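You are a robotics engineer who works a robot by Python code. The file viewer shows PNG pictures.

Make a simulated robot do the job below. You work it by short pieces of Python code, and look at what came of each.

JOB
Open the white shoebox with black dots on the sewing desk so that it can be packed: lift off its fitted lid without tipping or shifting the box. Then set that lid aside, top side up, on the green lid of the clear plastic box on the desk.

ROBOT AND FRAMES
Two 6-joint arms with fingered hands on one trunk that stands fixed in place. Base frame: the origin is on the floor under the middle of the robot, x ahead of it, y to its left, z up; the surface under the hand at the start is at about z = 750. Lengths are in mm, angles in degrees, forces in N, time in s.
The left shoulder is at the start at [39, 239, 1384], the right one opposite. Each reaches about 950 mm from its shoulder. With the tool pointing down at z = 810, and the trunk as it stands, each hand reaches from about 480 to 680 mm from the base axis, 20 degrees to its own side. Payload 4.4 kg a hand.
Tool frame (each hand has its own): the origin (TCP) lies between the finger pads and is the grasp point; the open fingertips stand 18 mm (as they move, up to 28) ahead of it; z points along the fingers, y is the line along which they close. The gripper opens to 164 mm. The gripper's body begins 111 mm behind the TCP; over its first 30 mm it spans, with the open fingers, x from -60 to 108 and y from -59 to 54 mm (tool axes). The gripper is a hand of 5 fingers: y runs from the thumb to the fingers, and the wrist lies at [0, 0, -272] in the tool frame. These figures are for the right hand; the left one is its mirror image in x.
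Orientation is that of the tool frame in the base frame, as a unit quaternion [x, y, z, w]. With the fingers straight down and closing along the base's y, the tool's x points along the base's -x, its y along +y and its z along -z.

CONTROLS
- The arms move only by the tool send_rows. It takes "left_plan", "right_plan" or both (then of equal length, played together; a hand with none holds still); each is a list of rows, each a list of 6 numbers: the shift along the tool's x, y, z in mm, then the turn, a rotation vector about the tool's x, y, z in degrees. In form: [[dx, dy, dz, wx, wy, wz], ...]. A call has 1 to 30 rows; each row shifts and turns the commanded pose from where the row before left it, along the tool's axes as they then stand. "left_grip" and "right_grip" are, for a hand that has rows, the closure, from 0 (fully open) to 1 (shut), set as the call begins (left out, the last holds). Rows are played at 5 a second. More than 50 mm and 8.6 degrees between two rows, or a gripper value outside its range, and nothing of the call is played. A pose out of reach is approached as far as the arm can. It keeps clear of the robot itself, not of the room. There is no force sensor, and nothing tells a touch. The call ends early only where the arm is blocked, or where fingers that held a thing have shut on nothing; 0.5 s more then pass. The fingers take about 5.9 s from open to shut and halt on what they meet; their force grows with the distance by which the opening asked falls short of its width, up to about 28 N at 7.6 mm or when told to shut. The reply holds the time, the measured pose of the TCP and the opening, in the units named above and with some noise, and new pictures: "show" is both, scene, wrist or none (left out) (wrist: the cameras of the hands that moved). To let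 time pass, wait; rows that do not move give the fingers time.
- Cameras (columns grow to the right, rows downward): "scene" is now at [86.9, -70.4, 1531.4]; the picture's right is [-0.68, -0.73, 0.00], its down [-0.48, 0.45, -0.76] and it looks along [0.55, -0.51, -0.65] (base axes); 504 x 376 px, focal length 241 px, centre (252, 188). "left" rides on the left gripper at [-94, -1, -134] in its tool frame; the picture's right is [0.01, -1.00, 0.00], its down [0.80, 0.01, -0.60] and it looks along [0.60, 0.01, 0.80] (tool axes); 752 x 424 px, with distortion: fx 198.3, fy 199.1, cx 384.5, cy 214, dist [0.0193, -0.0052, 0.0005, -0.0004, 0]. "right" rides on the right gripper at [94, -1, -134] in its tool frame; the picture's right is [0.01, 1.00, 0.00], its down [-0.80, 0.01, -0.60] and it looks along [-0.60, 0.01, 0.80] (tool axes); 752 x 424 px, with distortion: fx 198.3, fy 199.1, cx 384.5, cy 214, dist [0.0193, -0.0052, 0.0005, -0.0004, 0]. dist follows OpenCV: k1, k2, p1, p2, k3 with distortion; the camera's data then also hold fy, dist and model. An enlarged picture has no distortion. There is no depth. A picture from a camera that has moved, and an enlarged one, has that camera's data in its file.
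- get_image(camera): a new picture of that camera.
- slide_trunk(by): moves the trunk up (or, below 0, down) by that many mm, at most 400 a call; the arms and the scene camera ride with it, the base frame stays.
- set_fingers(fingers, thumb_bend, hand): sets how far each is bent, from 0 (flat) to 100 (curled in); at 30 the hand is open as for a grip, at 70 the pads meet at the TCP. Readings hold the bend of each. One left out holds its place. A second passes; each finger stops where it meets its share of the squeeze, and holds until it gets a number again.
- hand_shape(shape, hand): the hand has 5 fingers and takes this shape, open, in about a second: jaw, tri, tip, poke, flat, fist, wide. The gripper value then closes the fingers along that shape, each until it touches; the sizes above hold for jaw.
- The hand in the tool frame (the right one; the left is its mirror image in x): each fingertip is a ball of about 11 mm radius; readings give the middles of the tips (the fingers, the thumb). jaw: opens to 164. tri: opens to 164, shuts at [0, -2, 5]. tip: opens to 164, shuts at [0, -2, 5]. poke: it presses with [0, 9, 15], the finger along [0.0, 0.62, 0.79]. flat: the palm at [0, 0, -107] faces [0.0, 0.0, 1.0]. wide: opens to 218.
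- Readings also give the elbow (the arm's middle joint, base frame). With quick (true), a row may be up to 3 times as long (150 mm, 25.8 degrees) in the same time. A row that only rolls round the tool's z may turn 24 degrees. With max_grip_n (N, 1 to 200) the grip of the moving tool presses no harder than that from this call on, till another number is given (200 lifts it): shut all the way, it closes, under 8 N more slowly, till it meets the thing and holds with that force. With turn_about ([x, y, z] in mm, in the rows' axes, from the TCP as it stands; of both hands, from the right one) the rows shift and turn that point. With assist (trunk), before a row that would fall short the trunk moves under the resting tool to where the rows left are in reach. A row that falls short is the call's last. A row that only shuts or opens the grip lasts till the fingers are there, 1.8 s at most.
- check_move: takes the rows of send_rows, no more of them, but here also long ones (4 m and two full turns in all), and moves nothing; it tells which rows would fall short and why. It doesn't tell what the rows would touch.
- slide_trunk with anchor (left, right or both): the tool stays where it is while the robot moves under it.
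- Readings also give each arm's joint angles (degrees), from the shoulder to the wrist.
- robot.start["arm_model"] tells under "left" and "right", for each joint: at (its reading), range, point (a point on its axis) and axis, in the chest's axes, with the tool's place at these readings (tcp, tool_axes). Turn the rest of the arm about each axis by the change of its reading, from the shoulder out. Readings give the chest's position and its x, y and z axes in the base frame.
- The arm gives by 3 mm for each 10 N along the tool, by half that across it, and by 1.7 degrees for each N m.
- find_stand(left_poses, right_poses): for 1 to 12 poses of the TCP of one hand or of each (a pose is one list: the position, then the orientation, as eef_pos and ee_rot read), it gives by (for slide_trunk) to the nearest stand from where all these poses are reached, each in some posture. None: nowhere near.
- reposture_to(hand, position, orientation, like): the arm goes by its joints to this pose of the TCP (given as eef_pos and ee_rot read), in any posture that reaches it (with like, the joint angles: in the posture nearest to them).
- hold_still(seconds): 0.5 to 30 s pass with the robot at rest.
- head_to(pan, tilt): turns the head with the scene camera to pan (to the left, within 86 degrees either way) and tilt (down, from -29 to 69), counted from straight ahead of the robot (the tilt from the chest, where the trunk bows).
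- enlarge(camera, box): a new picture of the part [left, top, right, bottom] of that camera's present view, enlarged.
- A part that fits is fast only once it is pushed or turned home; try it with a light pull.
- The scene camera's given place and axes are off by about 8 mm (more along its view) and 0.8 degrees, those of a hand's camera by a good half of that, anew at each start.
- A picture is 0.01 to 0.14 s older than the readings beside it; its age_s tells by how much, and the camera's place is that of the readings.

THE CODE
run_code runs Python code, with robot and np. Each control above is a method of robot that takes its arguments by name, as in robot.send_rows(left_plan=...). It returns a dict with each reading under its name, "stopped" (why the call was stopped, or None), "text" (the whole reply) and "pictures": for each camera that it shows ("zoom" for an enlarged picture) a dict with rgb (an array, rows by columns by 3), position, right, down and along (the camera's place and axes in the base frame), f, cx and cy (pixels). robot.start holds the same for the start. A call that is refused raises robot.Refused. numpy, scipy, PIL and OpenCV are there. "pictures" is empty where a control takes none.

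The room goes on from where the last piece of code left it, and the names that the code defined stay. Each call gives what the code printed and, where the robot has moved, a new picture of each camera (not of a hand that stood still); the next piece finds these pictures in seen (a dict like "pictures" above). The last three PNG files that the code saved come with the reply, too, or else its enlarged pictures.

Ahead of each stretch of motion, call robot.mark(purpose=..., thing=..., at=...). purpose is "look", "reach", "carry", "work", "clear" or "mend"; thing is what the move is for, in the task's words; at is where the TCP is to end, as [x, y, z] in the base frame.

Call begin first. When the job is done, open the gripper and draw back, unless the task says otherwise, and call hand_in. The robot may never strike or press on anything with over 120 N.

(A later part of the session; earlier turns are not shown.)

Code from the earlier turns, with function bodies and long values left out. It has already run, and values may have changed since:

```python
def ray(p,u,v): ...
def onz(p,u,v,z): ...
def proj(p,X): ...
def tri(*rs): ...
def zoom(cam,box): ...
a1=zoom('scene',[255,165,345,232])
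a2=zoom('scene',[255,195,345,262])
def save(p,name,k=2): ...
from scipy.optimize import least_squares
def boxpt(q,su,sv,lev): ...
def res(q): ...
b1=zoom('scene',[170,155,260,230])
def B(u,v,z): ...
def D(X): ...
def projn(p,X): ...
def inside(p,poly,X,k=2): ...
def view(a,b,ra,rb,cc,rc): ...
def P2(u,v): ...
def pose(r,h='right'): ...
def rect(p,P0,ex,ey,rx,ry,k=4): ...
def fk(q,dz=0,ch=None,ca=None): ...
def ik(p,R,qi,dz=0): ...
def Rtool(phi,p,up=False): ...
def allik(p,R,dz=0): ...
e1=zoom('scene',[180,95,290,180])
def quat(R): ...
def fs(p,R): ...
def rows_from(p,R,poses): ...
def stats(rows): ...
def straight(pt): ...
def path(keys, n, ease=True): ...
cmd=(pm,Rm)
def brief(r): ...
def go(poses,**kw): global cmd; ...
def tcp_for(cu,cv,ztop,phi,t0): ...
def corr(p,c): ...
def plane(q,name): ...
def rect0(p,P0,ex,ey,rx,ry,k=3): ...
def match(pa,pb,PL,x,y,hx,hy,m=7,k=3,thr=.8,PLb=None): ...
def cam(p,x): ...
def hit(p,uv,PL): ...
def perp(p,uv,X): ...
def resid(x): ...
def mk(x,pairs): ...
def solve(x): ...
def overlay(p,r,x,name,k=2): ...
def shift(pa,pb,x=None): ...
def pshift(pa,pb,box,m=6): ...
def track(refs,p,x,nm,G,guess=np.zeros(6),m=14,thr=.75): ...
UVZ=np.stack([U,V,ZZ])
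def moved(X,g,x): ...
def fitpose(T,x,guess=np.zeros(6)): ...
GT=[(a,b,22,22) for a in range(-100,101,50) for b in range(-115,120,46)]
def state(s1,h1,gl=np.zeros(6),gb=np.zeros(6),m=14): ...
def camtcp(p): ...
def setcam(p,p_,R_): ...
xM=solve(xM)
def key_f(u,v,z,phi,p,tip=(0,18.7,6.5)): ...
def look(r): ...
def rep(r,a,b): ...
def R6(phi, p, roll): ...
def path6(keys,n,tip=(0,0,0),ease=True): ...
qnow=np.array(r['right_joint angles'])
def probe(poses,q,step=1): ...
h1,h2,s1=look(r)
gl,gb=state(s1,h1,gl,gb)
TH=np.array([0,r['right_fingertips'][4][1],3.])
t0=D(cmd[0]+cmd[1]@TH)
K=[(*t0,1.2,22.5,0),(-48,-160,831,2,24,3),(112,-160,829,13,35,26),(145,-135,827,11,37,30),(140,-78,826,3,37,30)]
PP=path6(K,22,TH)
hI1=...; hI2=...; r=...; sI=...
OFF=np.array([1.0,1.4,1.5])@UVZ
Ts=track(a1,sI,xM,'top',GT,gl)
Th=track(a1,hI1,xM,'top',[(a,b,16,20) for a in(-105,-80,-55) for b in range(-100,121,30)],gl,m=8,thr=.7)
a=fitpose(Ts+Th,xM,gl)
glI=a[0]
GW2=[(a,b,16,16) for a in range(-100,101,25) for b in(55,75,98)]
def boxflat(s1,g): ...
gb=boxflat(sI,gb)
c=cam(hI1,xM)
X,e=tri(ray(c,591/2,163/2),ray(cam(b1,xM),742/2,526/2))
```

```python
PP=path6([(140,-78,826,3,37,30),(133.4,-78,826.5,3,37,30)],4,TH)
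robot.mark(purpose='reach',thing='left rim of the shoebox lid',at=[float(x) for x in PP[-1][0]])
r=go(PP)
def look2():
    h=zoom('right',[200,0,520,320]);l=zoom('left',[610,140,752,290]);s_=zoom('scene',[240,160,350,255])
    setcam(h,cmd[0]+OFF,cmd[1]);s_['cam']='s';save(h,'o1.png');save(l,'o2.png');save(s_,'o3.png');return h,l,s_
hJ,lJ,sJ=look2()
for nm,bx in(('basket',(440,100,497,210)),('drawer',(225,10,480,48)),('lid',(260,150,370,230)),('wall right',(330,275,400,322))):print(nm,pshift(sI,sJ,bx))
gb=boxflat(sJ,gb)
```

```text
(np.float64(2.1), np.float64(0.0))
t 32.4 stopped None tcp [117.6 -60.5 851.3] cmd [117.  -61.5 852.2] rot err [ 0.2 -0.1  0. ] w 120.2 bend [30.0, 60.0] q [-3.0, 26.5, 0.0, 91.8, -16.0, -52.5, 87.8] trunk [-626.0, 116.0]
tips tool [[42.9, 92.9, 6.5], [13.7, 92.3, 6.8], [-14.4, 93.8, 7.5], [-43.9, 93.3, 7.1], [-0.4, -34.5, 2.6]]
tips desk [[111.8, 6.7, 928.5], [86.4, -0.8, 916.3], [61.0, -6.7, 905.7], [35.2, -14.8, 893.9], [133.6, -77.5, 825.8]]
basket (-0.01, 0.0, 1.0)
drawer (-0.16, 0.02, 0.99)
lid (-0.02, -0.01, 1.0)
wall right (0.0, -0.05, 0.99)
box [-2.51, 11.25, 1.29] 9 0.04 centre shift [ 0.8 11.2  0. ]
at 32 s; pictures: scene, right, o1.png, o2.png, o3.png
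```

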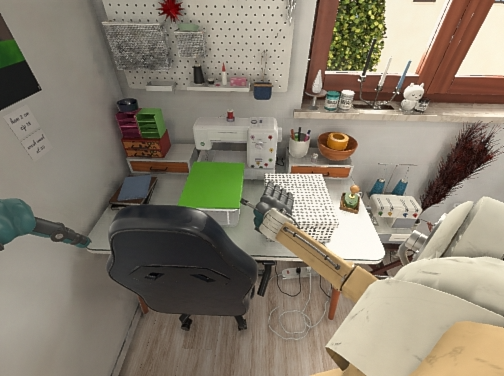

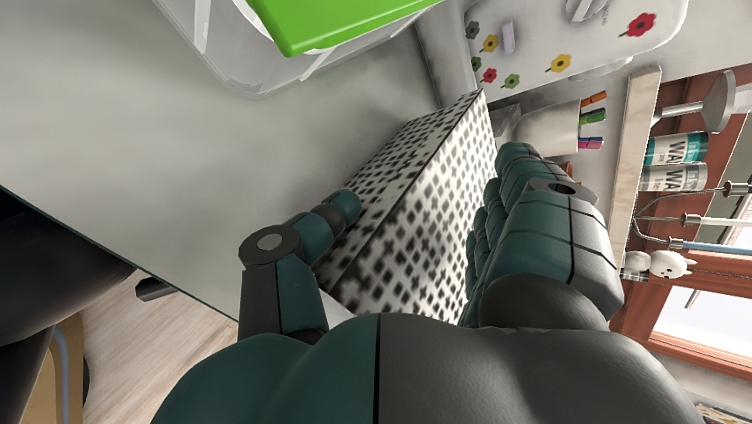

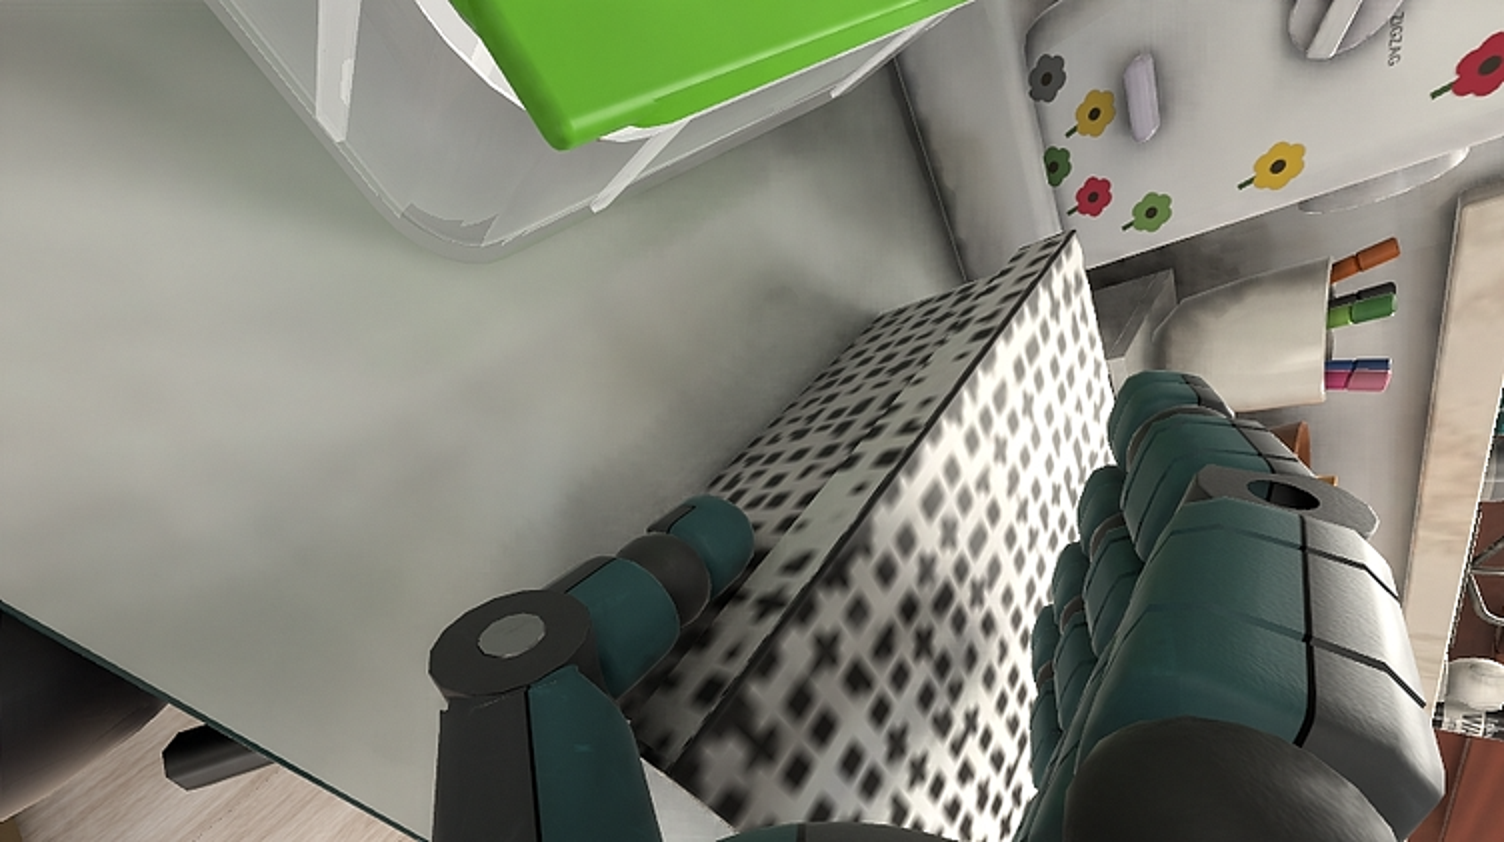

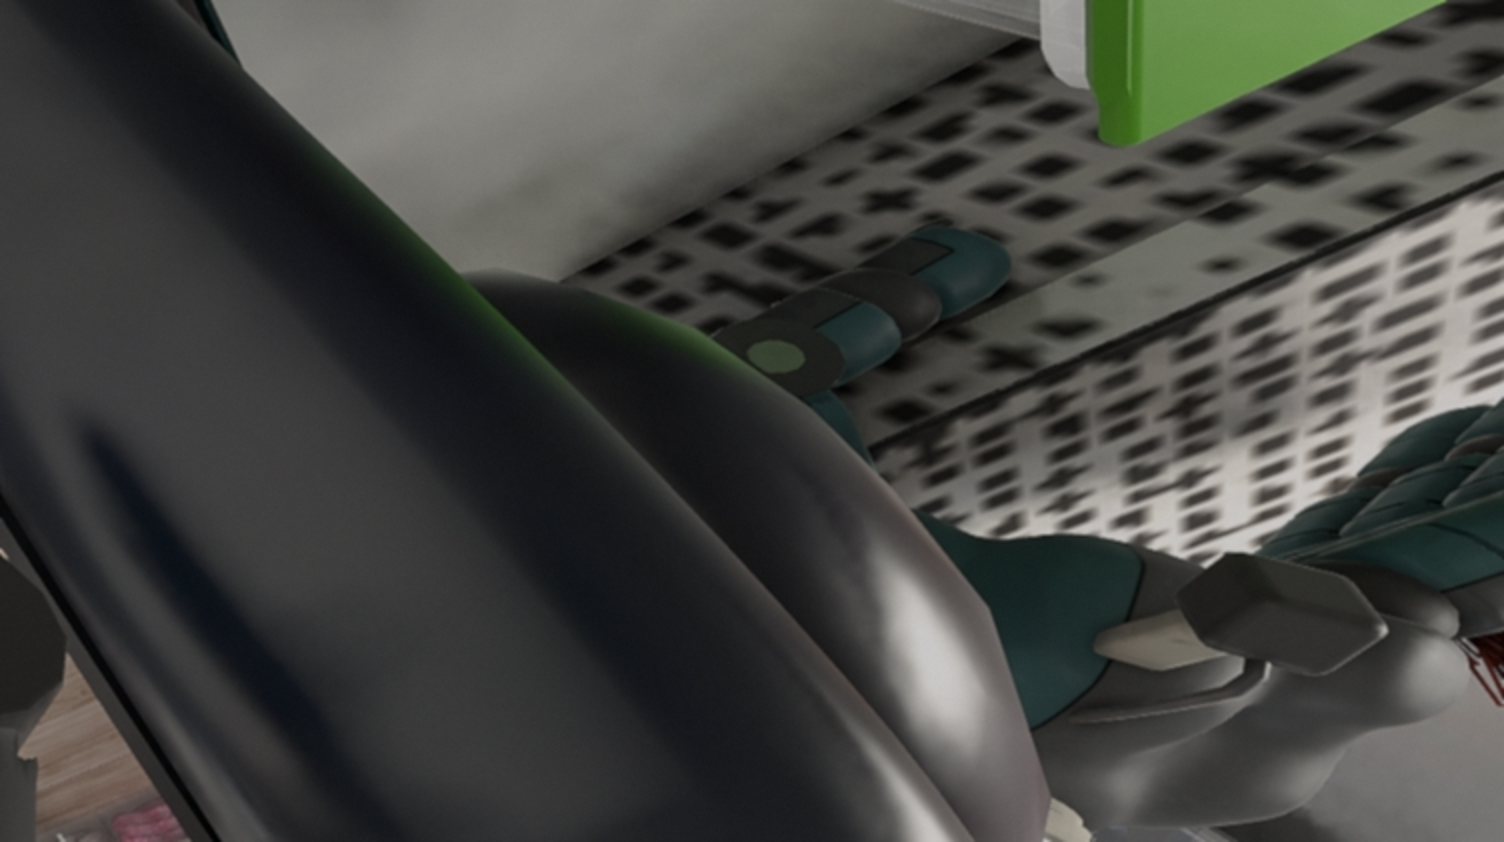

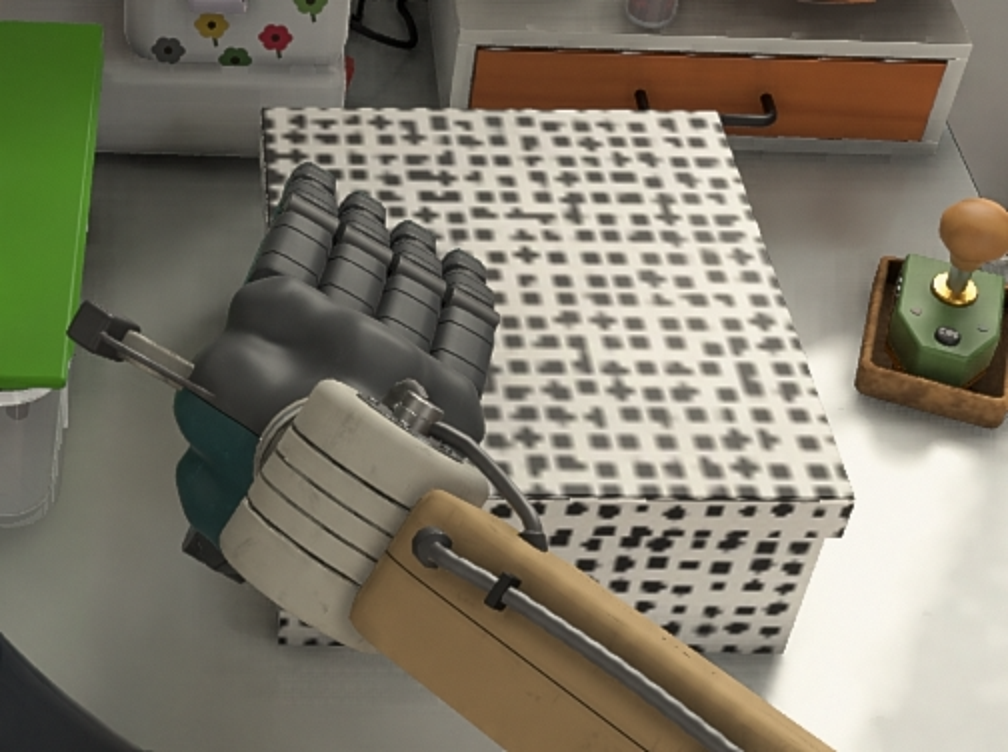

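```python
PP=path6([(133.4,-78,826.5,3,37,30),(131.6,-78,827,3,37,30)],2,TH,False)+path6([(131.6,-78,827,3,37,30),(131.3,-78,848,3,37,30)],8,TH)
robot.mark(purpose='work',thing='left edge of the shoebox lid, raised',at=[float(x) for x in PP[-1][0]])
r=go(PP)
hK,lK,sK=look2()
for nm,bx in(('basket',(440,100,497,210)),('wall right',(330,275,400,322))):print(nm,pshift(sI,sK,bx))
gb=boxflat(sK,gb)
def lidpose(s_,h,guesses,G=None,m=16):
    best=None
    for g in guesses:
        g=np.array(g,float);T=track(a1,s_,xM,'top',GT,g,m=m,thr=.8)
        if len(T)>=5 and(best is None or len(T)>len(best[0])):best=(T,g)
    if best is None:print('lid not found');return None
    g=fitpose(best[0],xM,best[1])[0];T=track(a1,s_,xM,'top',GT,g,m=6,thr=.8);a=fitpose(T,xM,g);print('lid',np.round(a[0],2).tolist(),a[1:]);return a[0]
gl=lidpose(sK,hK,[glI,glI+[0,0,8,0,3.5,0]])
```

```text
(np.float64(3.5), np.float64(0.0))
t 34.9 stopped None tcp [117.1 -62.2 873.6] cmd [114.9 -61.5 873.7] rot err [ 0.2 -0.1  0. ] w 119.4 bend [30.0, 61.0] q [-3.7, 28.3, 0.0, 95.8, -13.7, -55.9, 87.0] trunk [-626.0, 116.0]
tips tool [[42.9, 92.9, 6.5], [13.7, 92.3, 6.8], [-14.4, 93.8, 7.5], [-43.9, 93.3, 7.1], [-0.3, -34.6, 3.7]]
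tips desk [[111.3, 5.0, 950.8], [85.9, -2.6, 938.6], [60.5, -8.4, 928.0], [34.7, -16.6, 916.2], [133.3, -78.4, 847.4]]
basket (0.06, 0.03, 0.99)
wall right None
box [-11.47, 9.78, 2.74] 7 0.03 centre shift [-4.6  9.6  0. ]
lid [-14.25, 10.03, 2.81, 0.4, 1.59, 2.75] (np.float64(0.02), 19)
at 35 s; pictures: scene, right, o1.png, o2.png, o3.png
```

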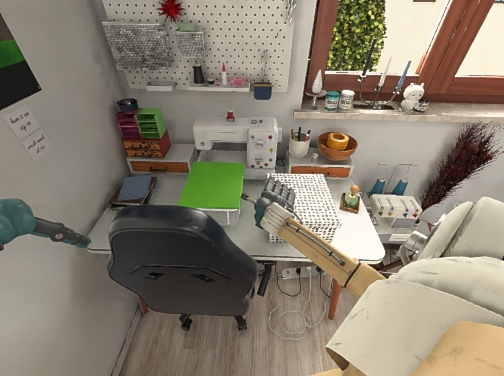

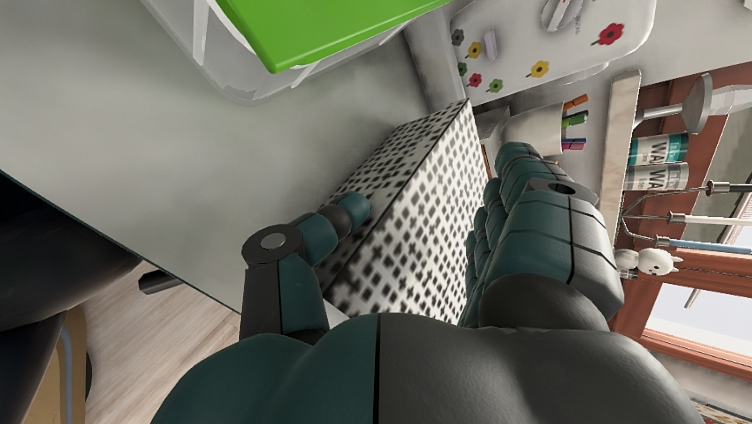

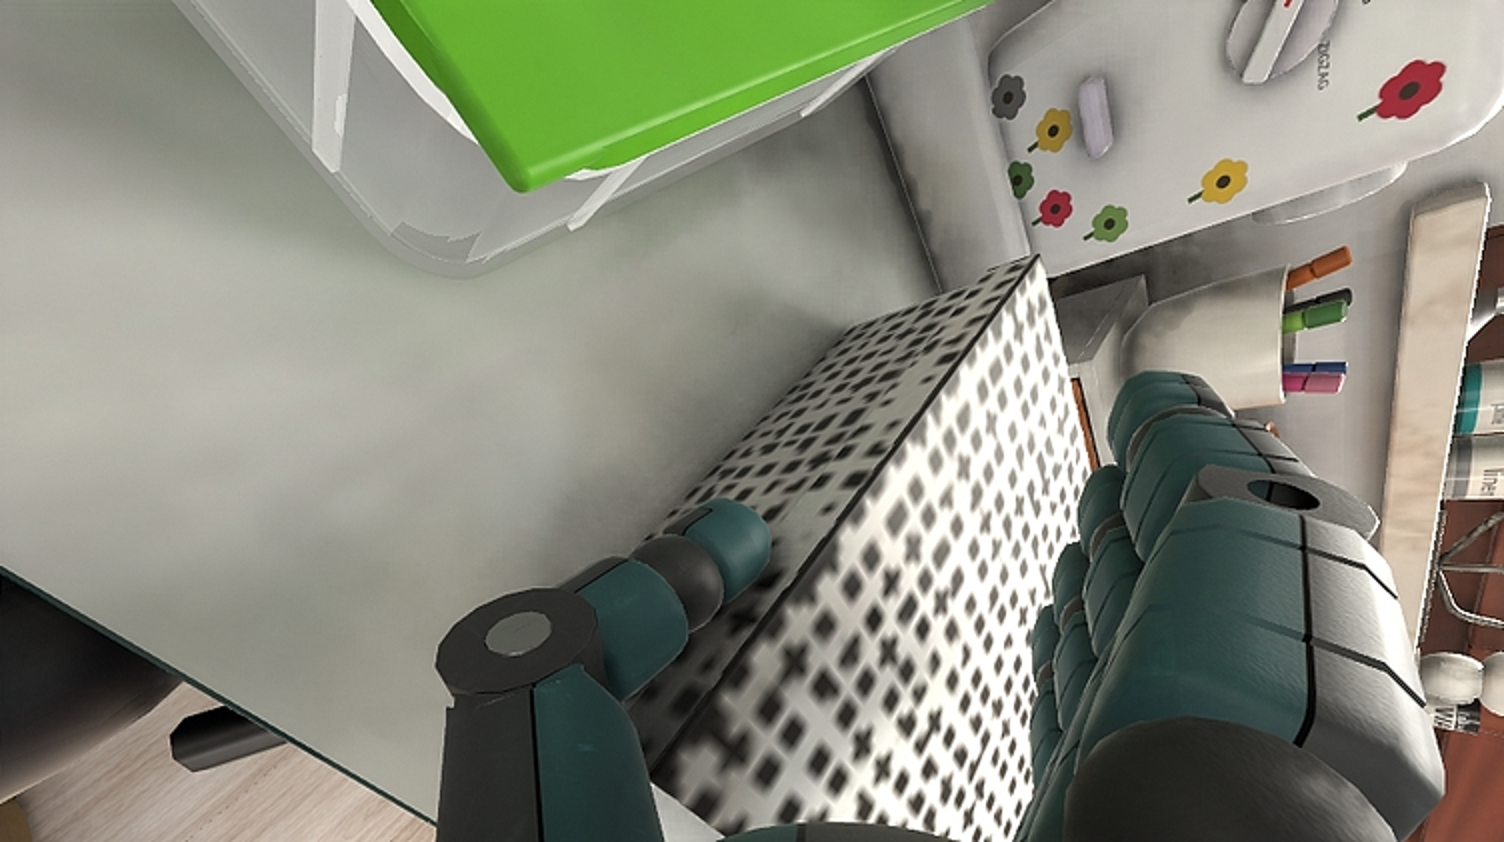

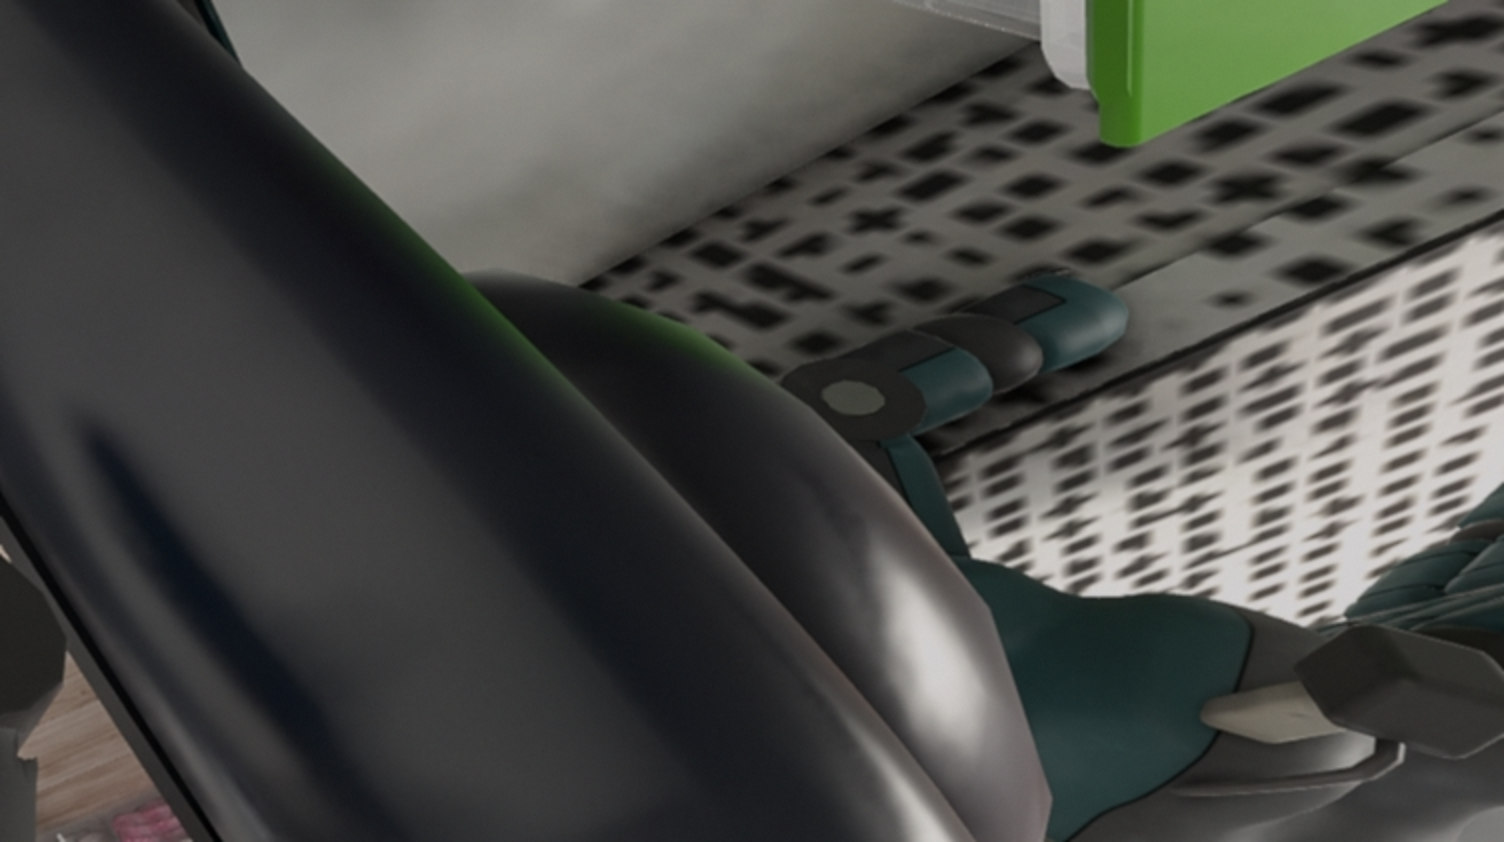

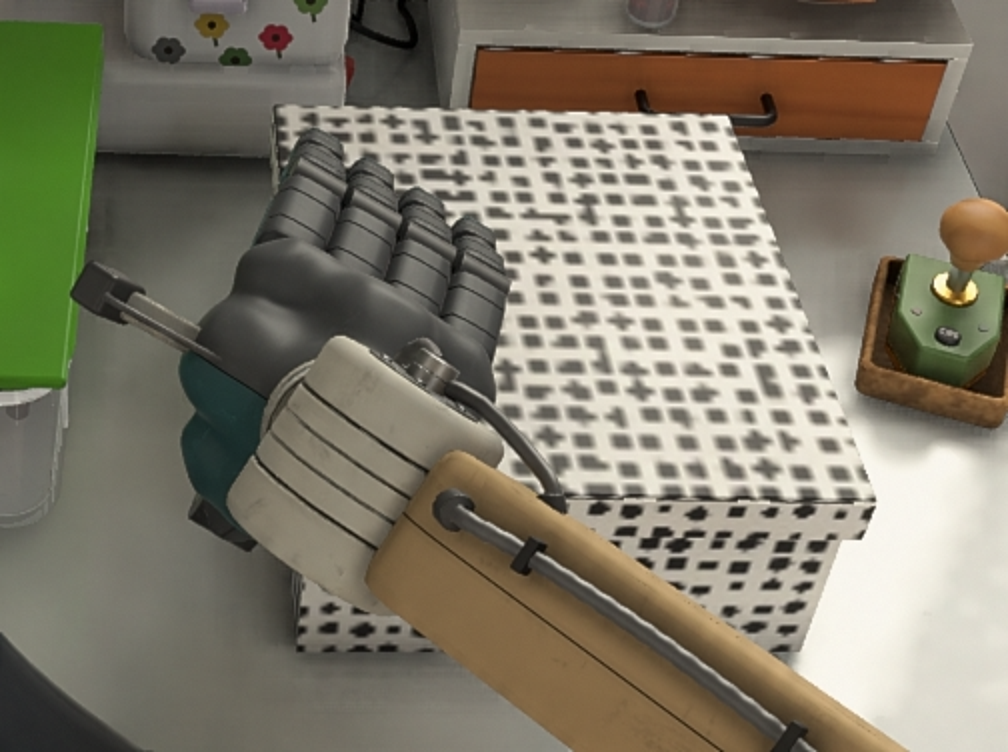

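```python
robot.mark(purpose='mend',thing='thumb that slid past the shoebox lid rim',at=[float(x) for x in cmd[0]])
r=robot.set_fingers(thumb_bend=57,hand='right');brief(r)
hL,lL,sL=look2()
gb=boxflat(sL,gb);gl=lidpose(sL,hL,[gl,gl*[1,1,0,0,0,1]])
def toolxy(p,u,v):
    o,d=ray(cam(p,xM),u,v);o=cmd[1].T@(o-cmd[0]-OFF);d=cmd[1].T@d;return o-d*o[0]/d[0]
print('K thumb edge',toolxy(hK,772/2,540/2),'DIP',toolxy(hK,675/2,578/2))
```

```text
t 36.1 stopped None tcp [116.9 -62.2 873.7] cmd [114.9 -61.5 873.7] rot err [ 0.2 -0.2 -0. ] w 127.9 bend [30.0, 56.0] q [-3.7, 28.3, 0.0, 95.8, -13.7, -55.9, 87.0] trunk [-626.0, 116.0]
tips tool [[42.9, 92.9, 6.5], [13.7, 92.3, 6.8], [-14.4, 93.8, 7.5], [-43.9, 93.3, 7.1], [0.3, -43.5, 2.6]]
tips desk [[111.2, 5.1, 950.9], [85.7, -2.5, 938.7], [60.3, -8.3, 928.1], [34.5, -16.5, 916.3], [137.8, -83.9, 842.2]]
box [-11.84, 9.72, 2.77] 7 0.02 centre shift [-4.9  9.5  0. ]
lid [-14.16, 9.64, -0.9, -0.06, 0.03, 2.77] (np.float64(0.01), 18)
K thumb edge [  0.  -15.5   5.5] DIP [  0.  -42.2 -14.5]
at 36 s; pictures: scene, right, o1.png, o2.png, o3.png
```

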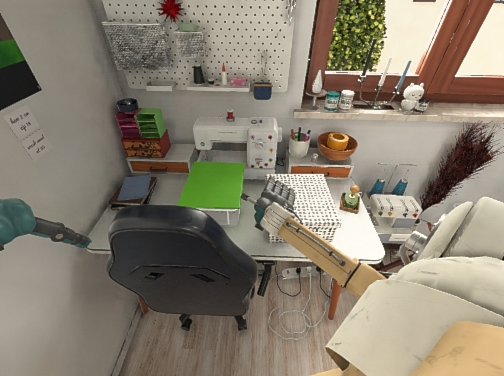

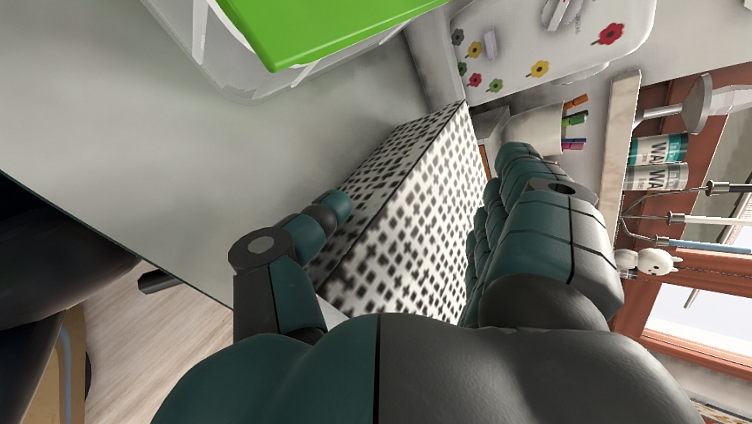

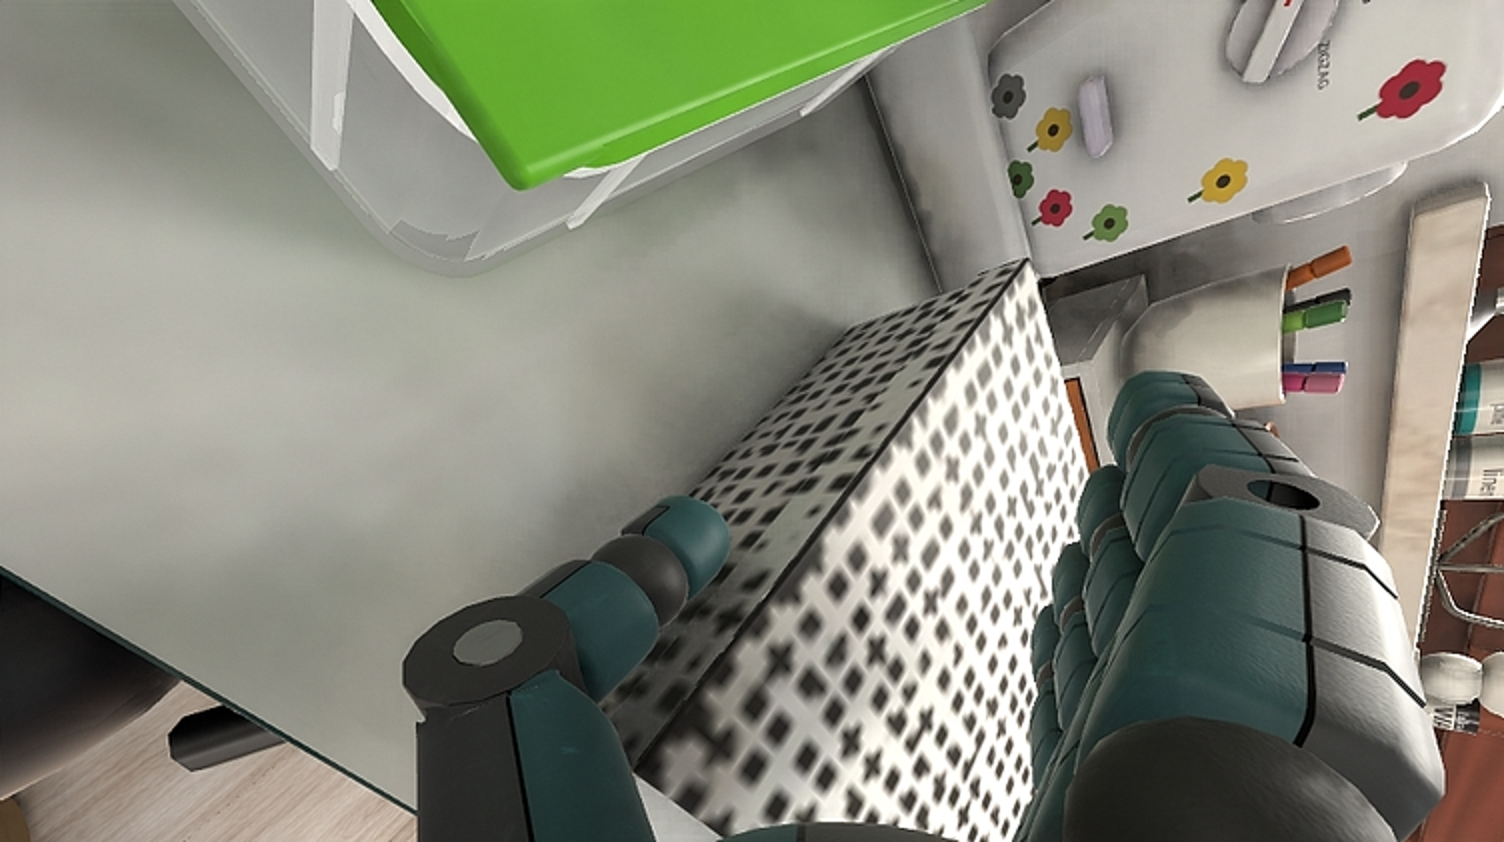

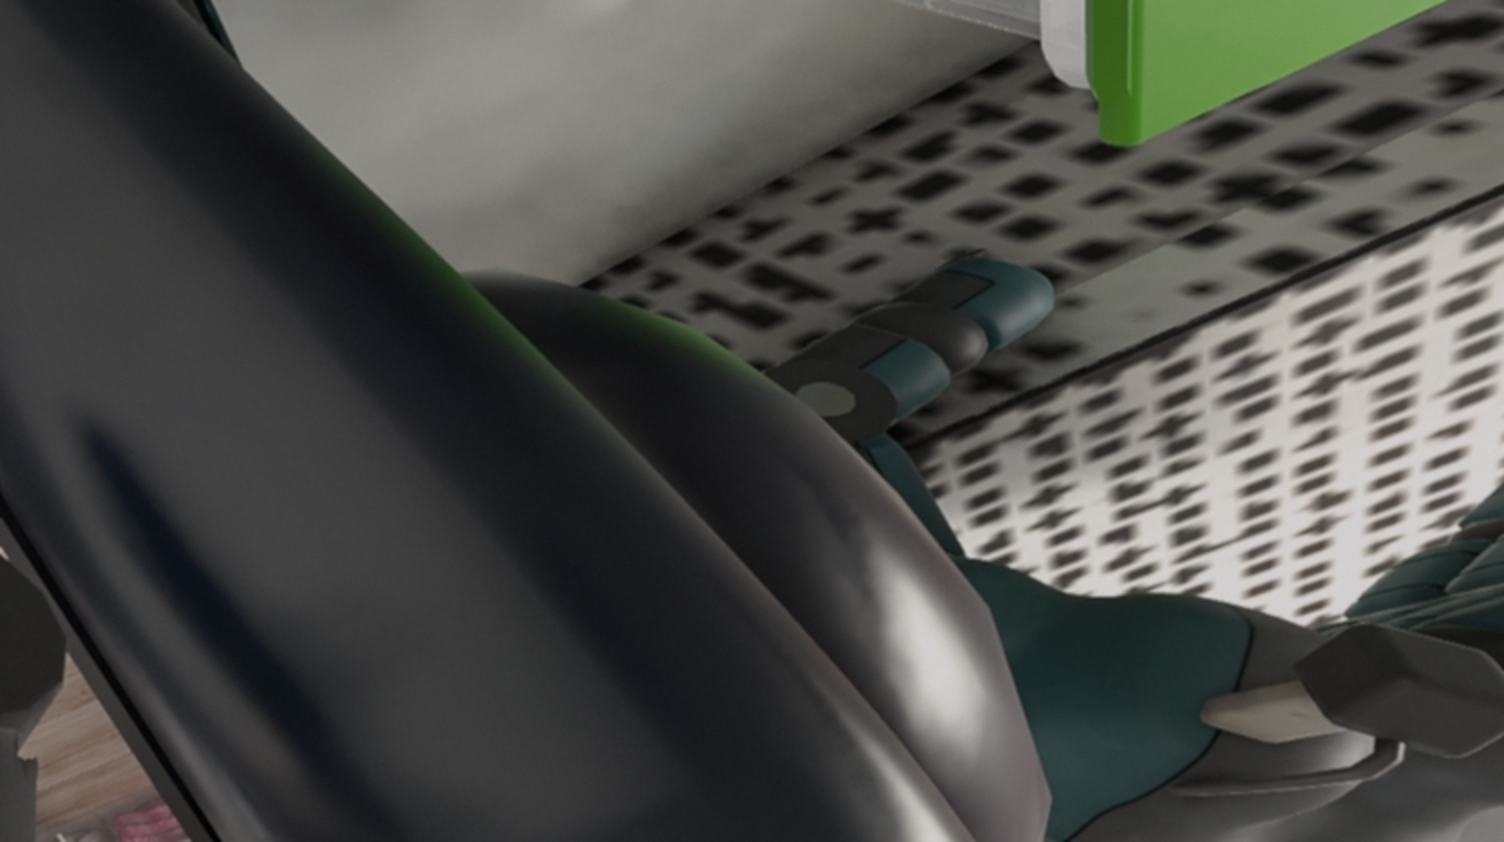

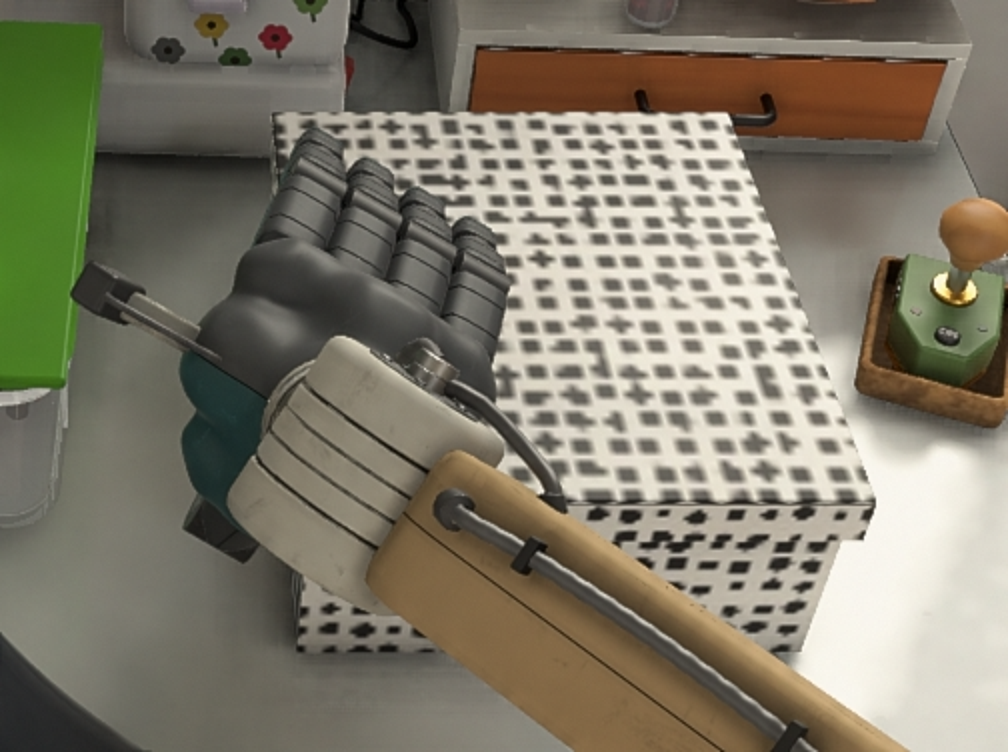

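```python
TH=np.array([0,-42.,3]);t0=D(cmd[0]+cmd[1]@TH)
print('wall',D(moved(boxpt(xM[:9],1,-.3,'b'),gb,xM)))
PP=path6([(*t0,3,37,30),(137,-55,829,-1,34,34),(131,-35,825,-4,32,37)],10,TH)
probe(PP,np.array(r['right_joint angles']),3)
robot.mark(purpose='reach',thing='left rim of the shoebox lid',at=[float(x) for x in PP[-1][0]])
r=go(PP)
hM,lM,sM=look2()
for nm,bx in(('basket',(440,100,497,210)),('lid',(290,150,390,230)),('wall right',(350,275,400,322))):print(nm,pshift(sL,sM,bx))
Th=track(a1,hM,xM,'top',[(a,b,16,20) for a in(-105,-80,-55) for b in range(-100,121,30)],gl,m=8,thr=.7);print('hand',fitpose(Th,xM,gl),gl)
```

```text
wall [113.6 -37.1 749. ]
tcp [115.  -52.2 866.7] q [ -1.5  27.   90.7 -17.4 -53.4  91.1] 0.0 chair [126, 115, 130] low finger [ 30.6 -11.3 908.6] PIP [ 144.6 -126.6  856.7]
tcp [112.8 -36.6 858.9] q [  0.9  25.8  85.6 -22.6 -51.8  98.3] 0.0 chair [134, 108, 133] low finger [ 24.1  -3.6 898.7] PIP [ 148.3 -108.2  847.7]
tcp [106.1 -23.6 855.4] q [  2.5  25.6  81.9 -26.1 -50.9 104.4] 0.0 chair [147, 109, 142] low finger [ 14.3   2.7 893. ] PIP [146.3 -92.6 843.4]
tcp [104.7 -21.6 855. ] q [  2.8  25.6  81.3 -26.6 -50.8 105.4] 0.0 chair [149, 110, 144] low finger [ 12.4   3.6 892.4] PIP [145.7 -90.1 843. ]
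(np.float64(6.0), np.float64(1.8))
t 38.5 stopped None tcp [103.7 -20.4 854.3] cmd [104.7 -21.6 855. ] rot err [ 0.1 -0.2  0.1] w 128.1 bend [30.0, 56.0] q [1.9, 25.9, 0.0, 83.2, -26.1, -51.7, 105.2] trunk [-626.0, 116.0]
tips tool [[42.9, 92.9, 6.5], [13.7, 92.3, 6.8], [-14.4, 93.8, 7.5], [-43.9, 93.3, 7.1], [0.3, -43.5, 2.6]]
tips desk [[77.7, 36.8, 935.4], [55.5, 25.7, 919.9], [32.8, 16.3, 906.2], [10.4, 4.6, 891.1], [131.2, -34.7, 823.7]]
basket (0.21, 0.03, 0.99)
lid (0.27, 0.0, 0.99)
wall right (0.35, 0.11, 0.93)
hand (array([-13. ,   9.5,   0.4,  -0.3,   0. ,   3.1]), np.float64(0.03), 20) [-14.2   9.6  -0.9  -0.1   0.    2.8]
at 38 s; pictures: scene, right, o1.png, o2.png, o3.png
```

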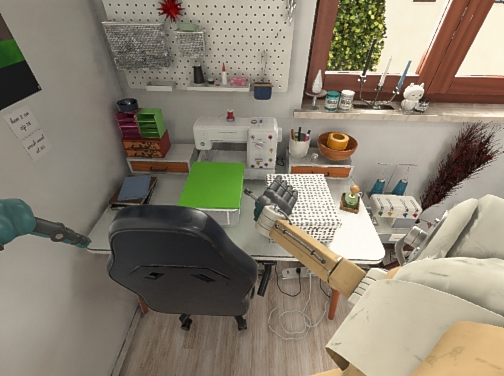

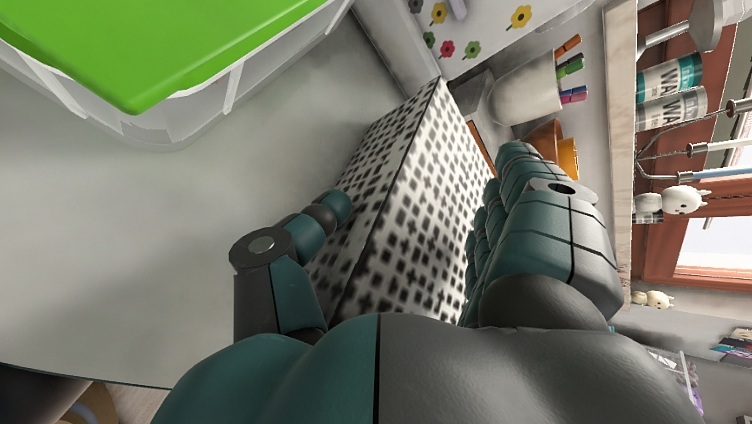

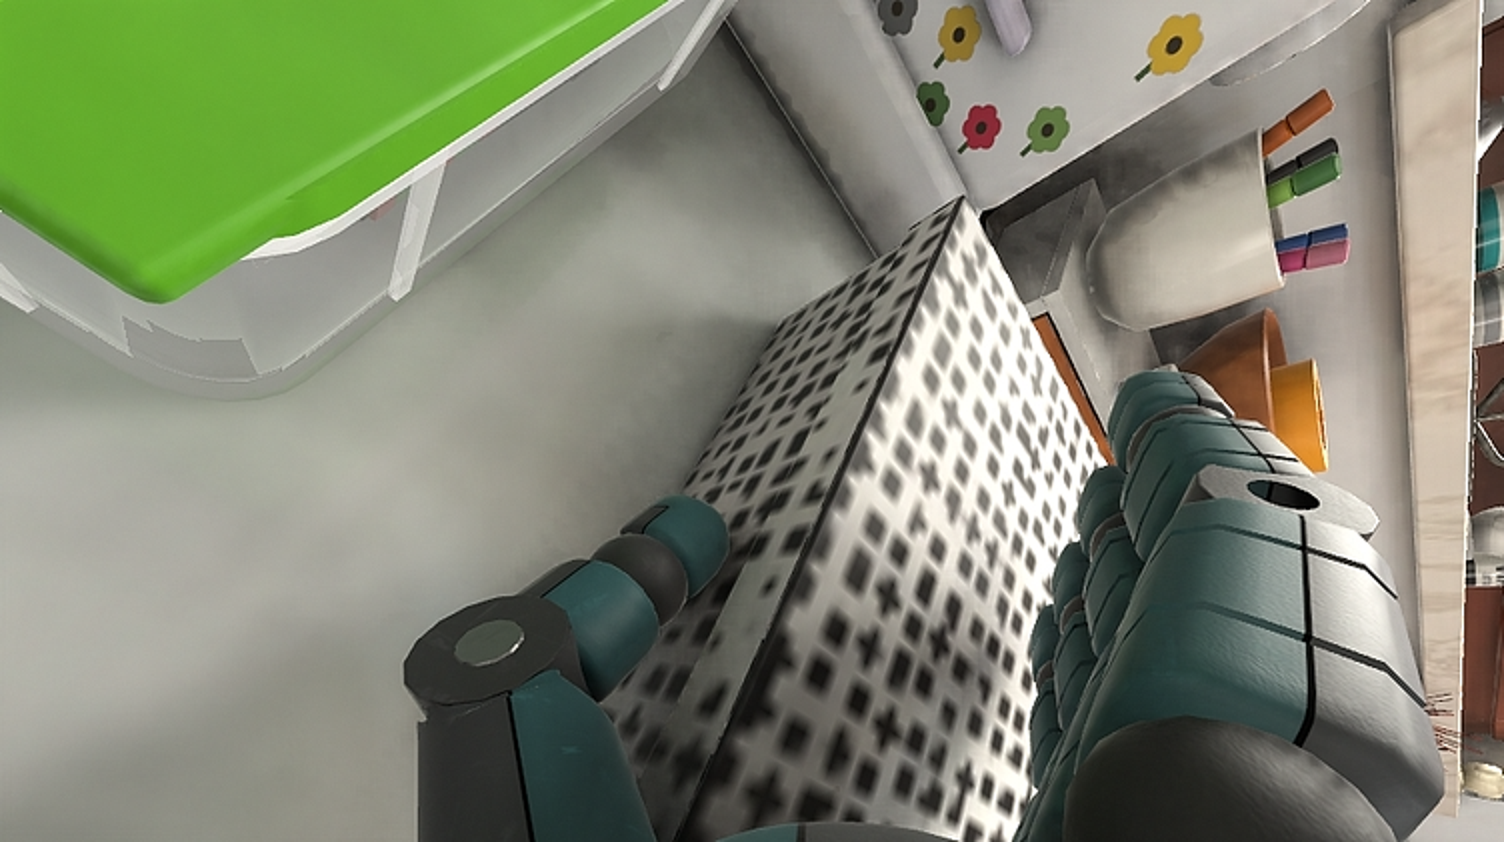

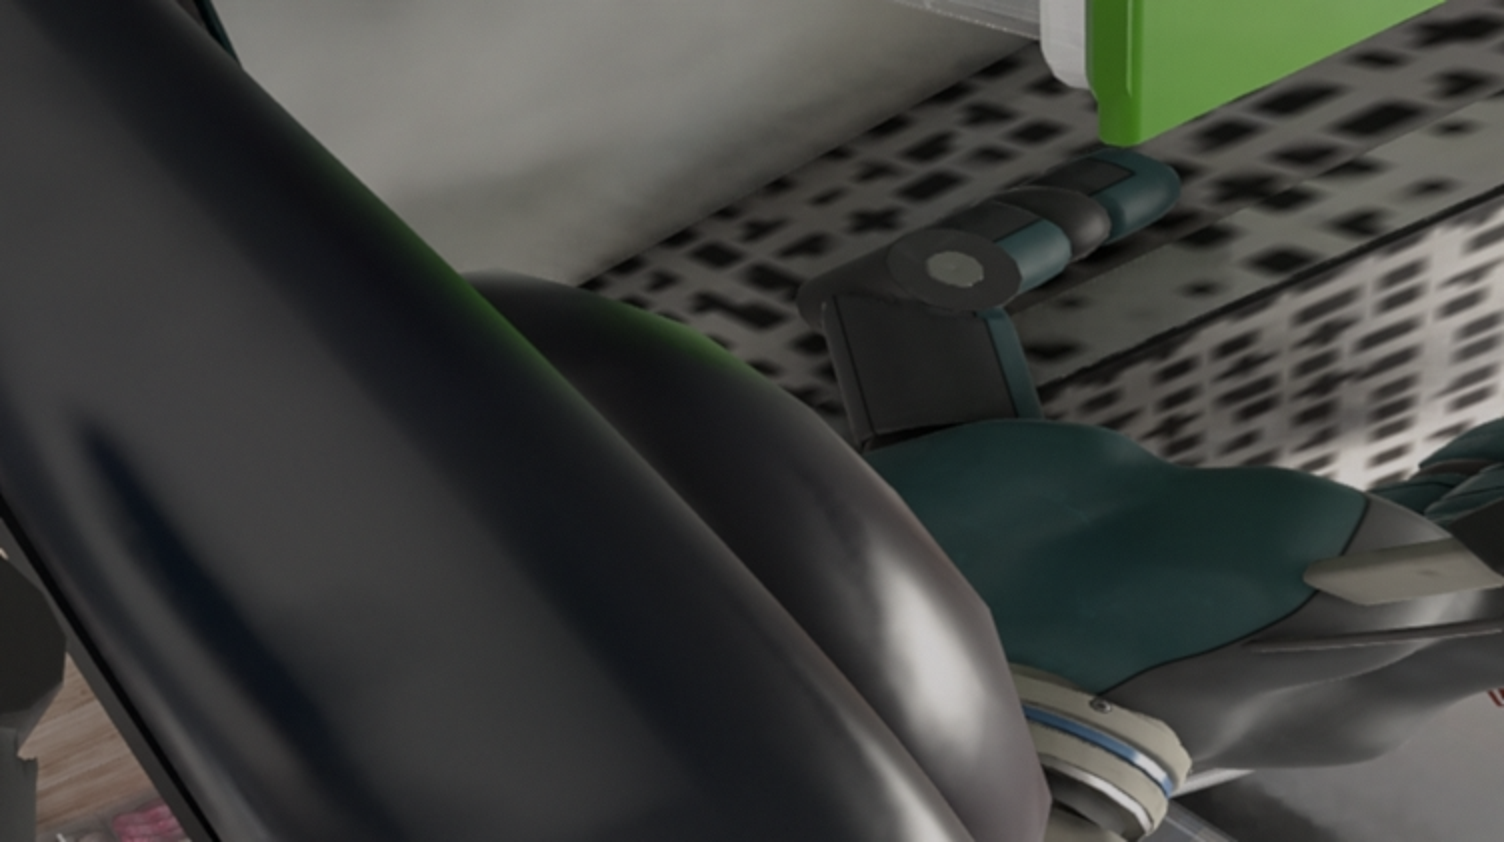

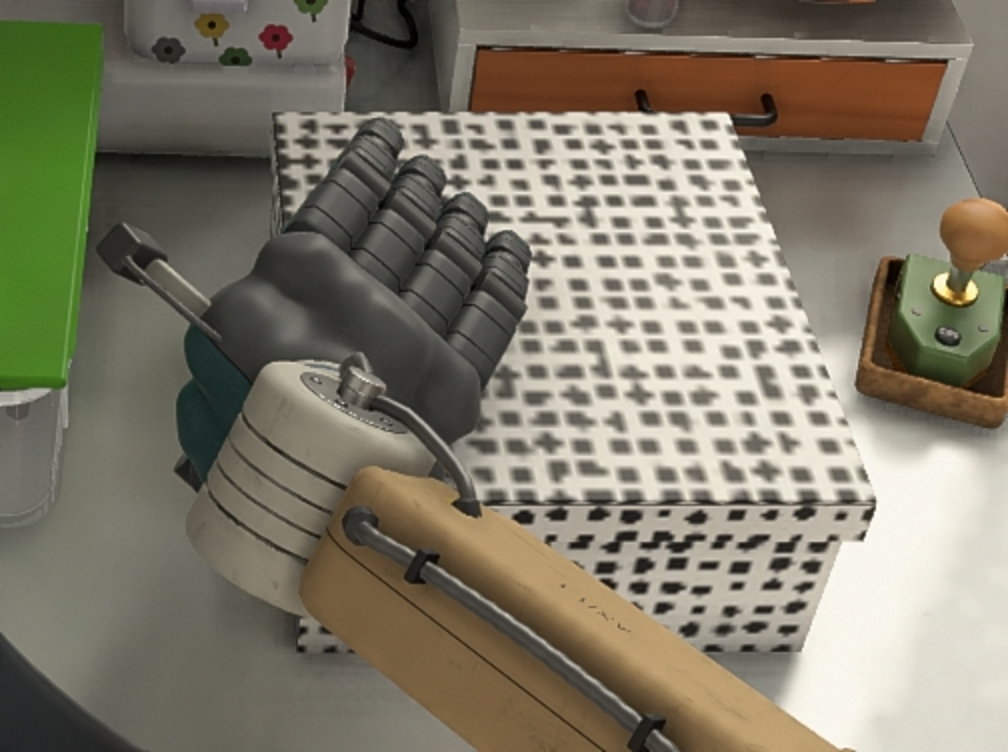

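```python
r=go(path6([(131,-35,825,-4,32,37),(126.8,-35,827,-4,32,37)],4,TH))
hN,lN,sN=look2()
for nm,bx in(('basket',(440,100,497,210)),('lid',(290,150,390,230)),('wall right',(350,275,400,322))):print(nm,pshift(sM,sN,bx))
print('thumb',pshift(hM,hN,(310,245,366,300)),'left cam wall',pshift(lM,lN,(600,50,730,90)),'green',pshift(lM,lN,(515,8,600,75)))
```

```text
(np.float64(1.5), np.float64(0.0))
t 39.7 stopped None tcp [100.6 -21.1 857.5] cmd [100.5 -21.6 857. ] rot err [ 0.1 -0.3 -0. ] w 128.1 bend [30.0, 56.0] q [1.4, 26.5, 0.0, 84.1, -25.5, -52.0, 105.0] trunk [-626.0, 116.0]
tips tool [[42.9, 92.9, 6.5], [13.7, 92.3, 6.8], [-14.4, 93.8, 7.5], [-43.9, 93.3, 7.1], [-0.5, -43.8, 3.5]]
tips desk [[75.0, 36.0, 938.7], [52.7, 25.0, 923.3], [30.0, 15.6, 909.7], [7.4, 3.9, 894.6], [127.6, -35.1, 825.7]]
basket (0.05, 0.01, 1.0)
lid (0.24, -0.02, 1.0)
wall right (0.31, 0.05, 0.99)
thumb (-3.77, -2.74, 0.77) left cam wall (0.22, 0.44, 0.99) green (-0.06, 0.25, 1.0)
at 40 s; pictures: scene, right, o1.png, o2.png, o3.png
```

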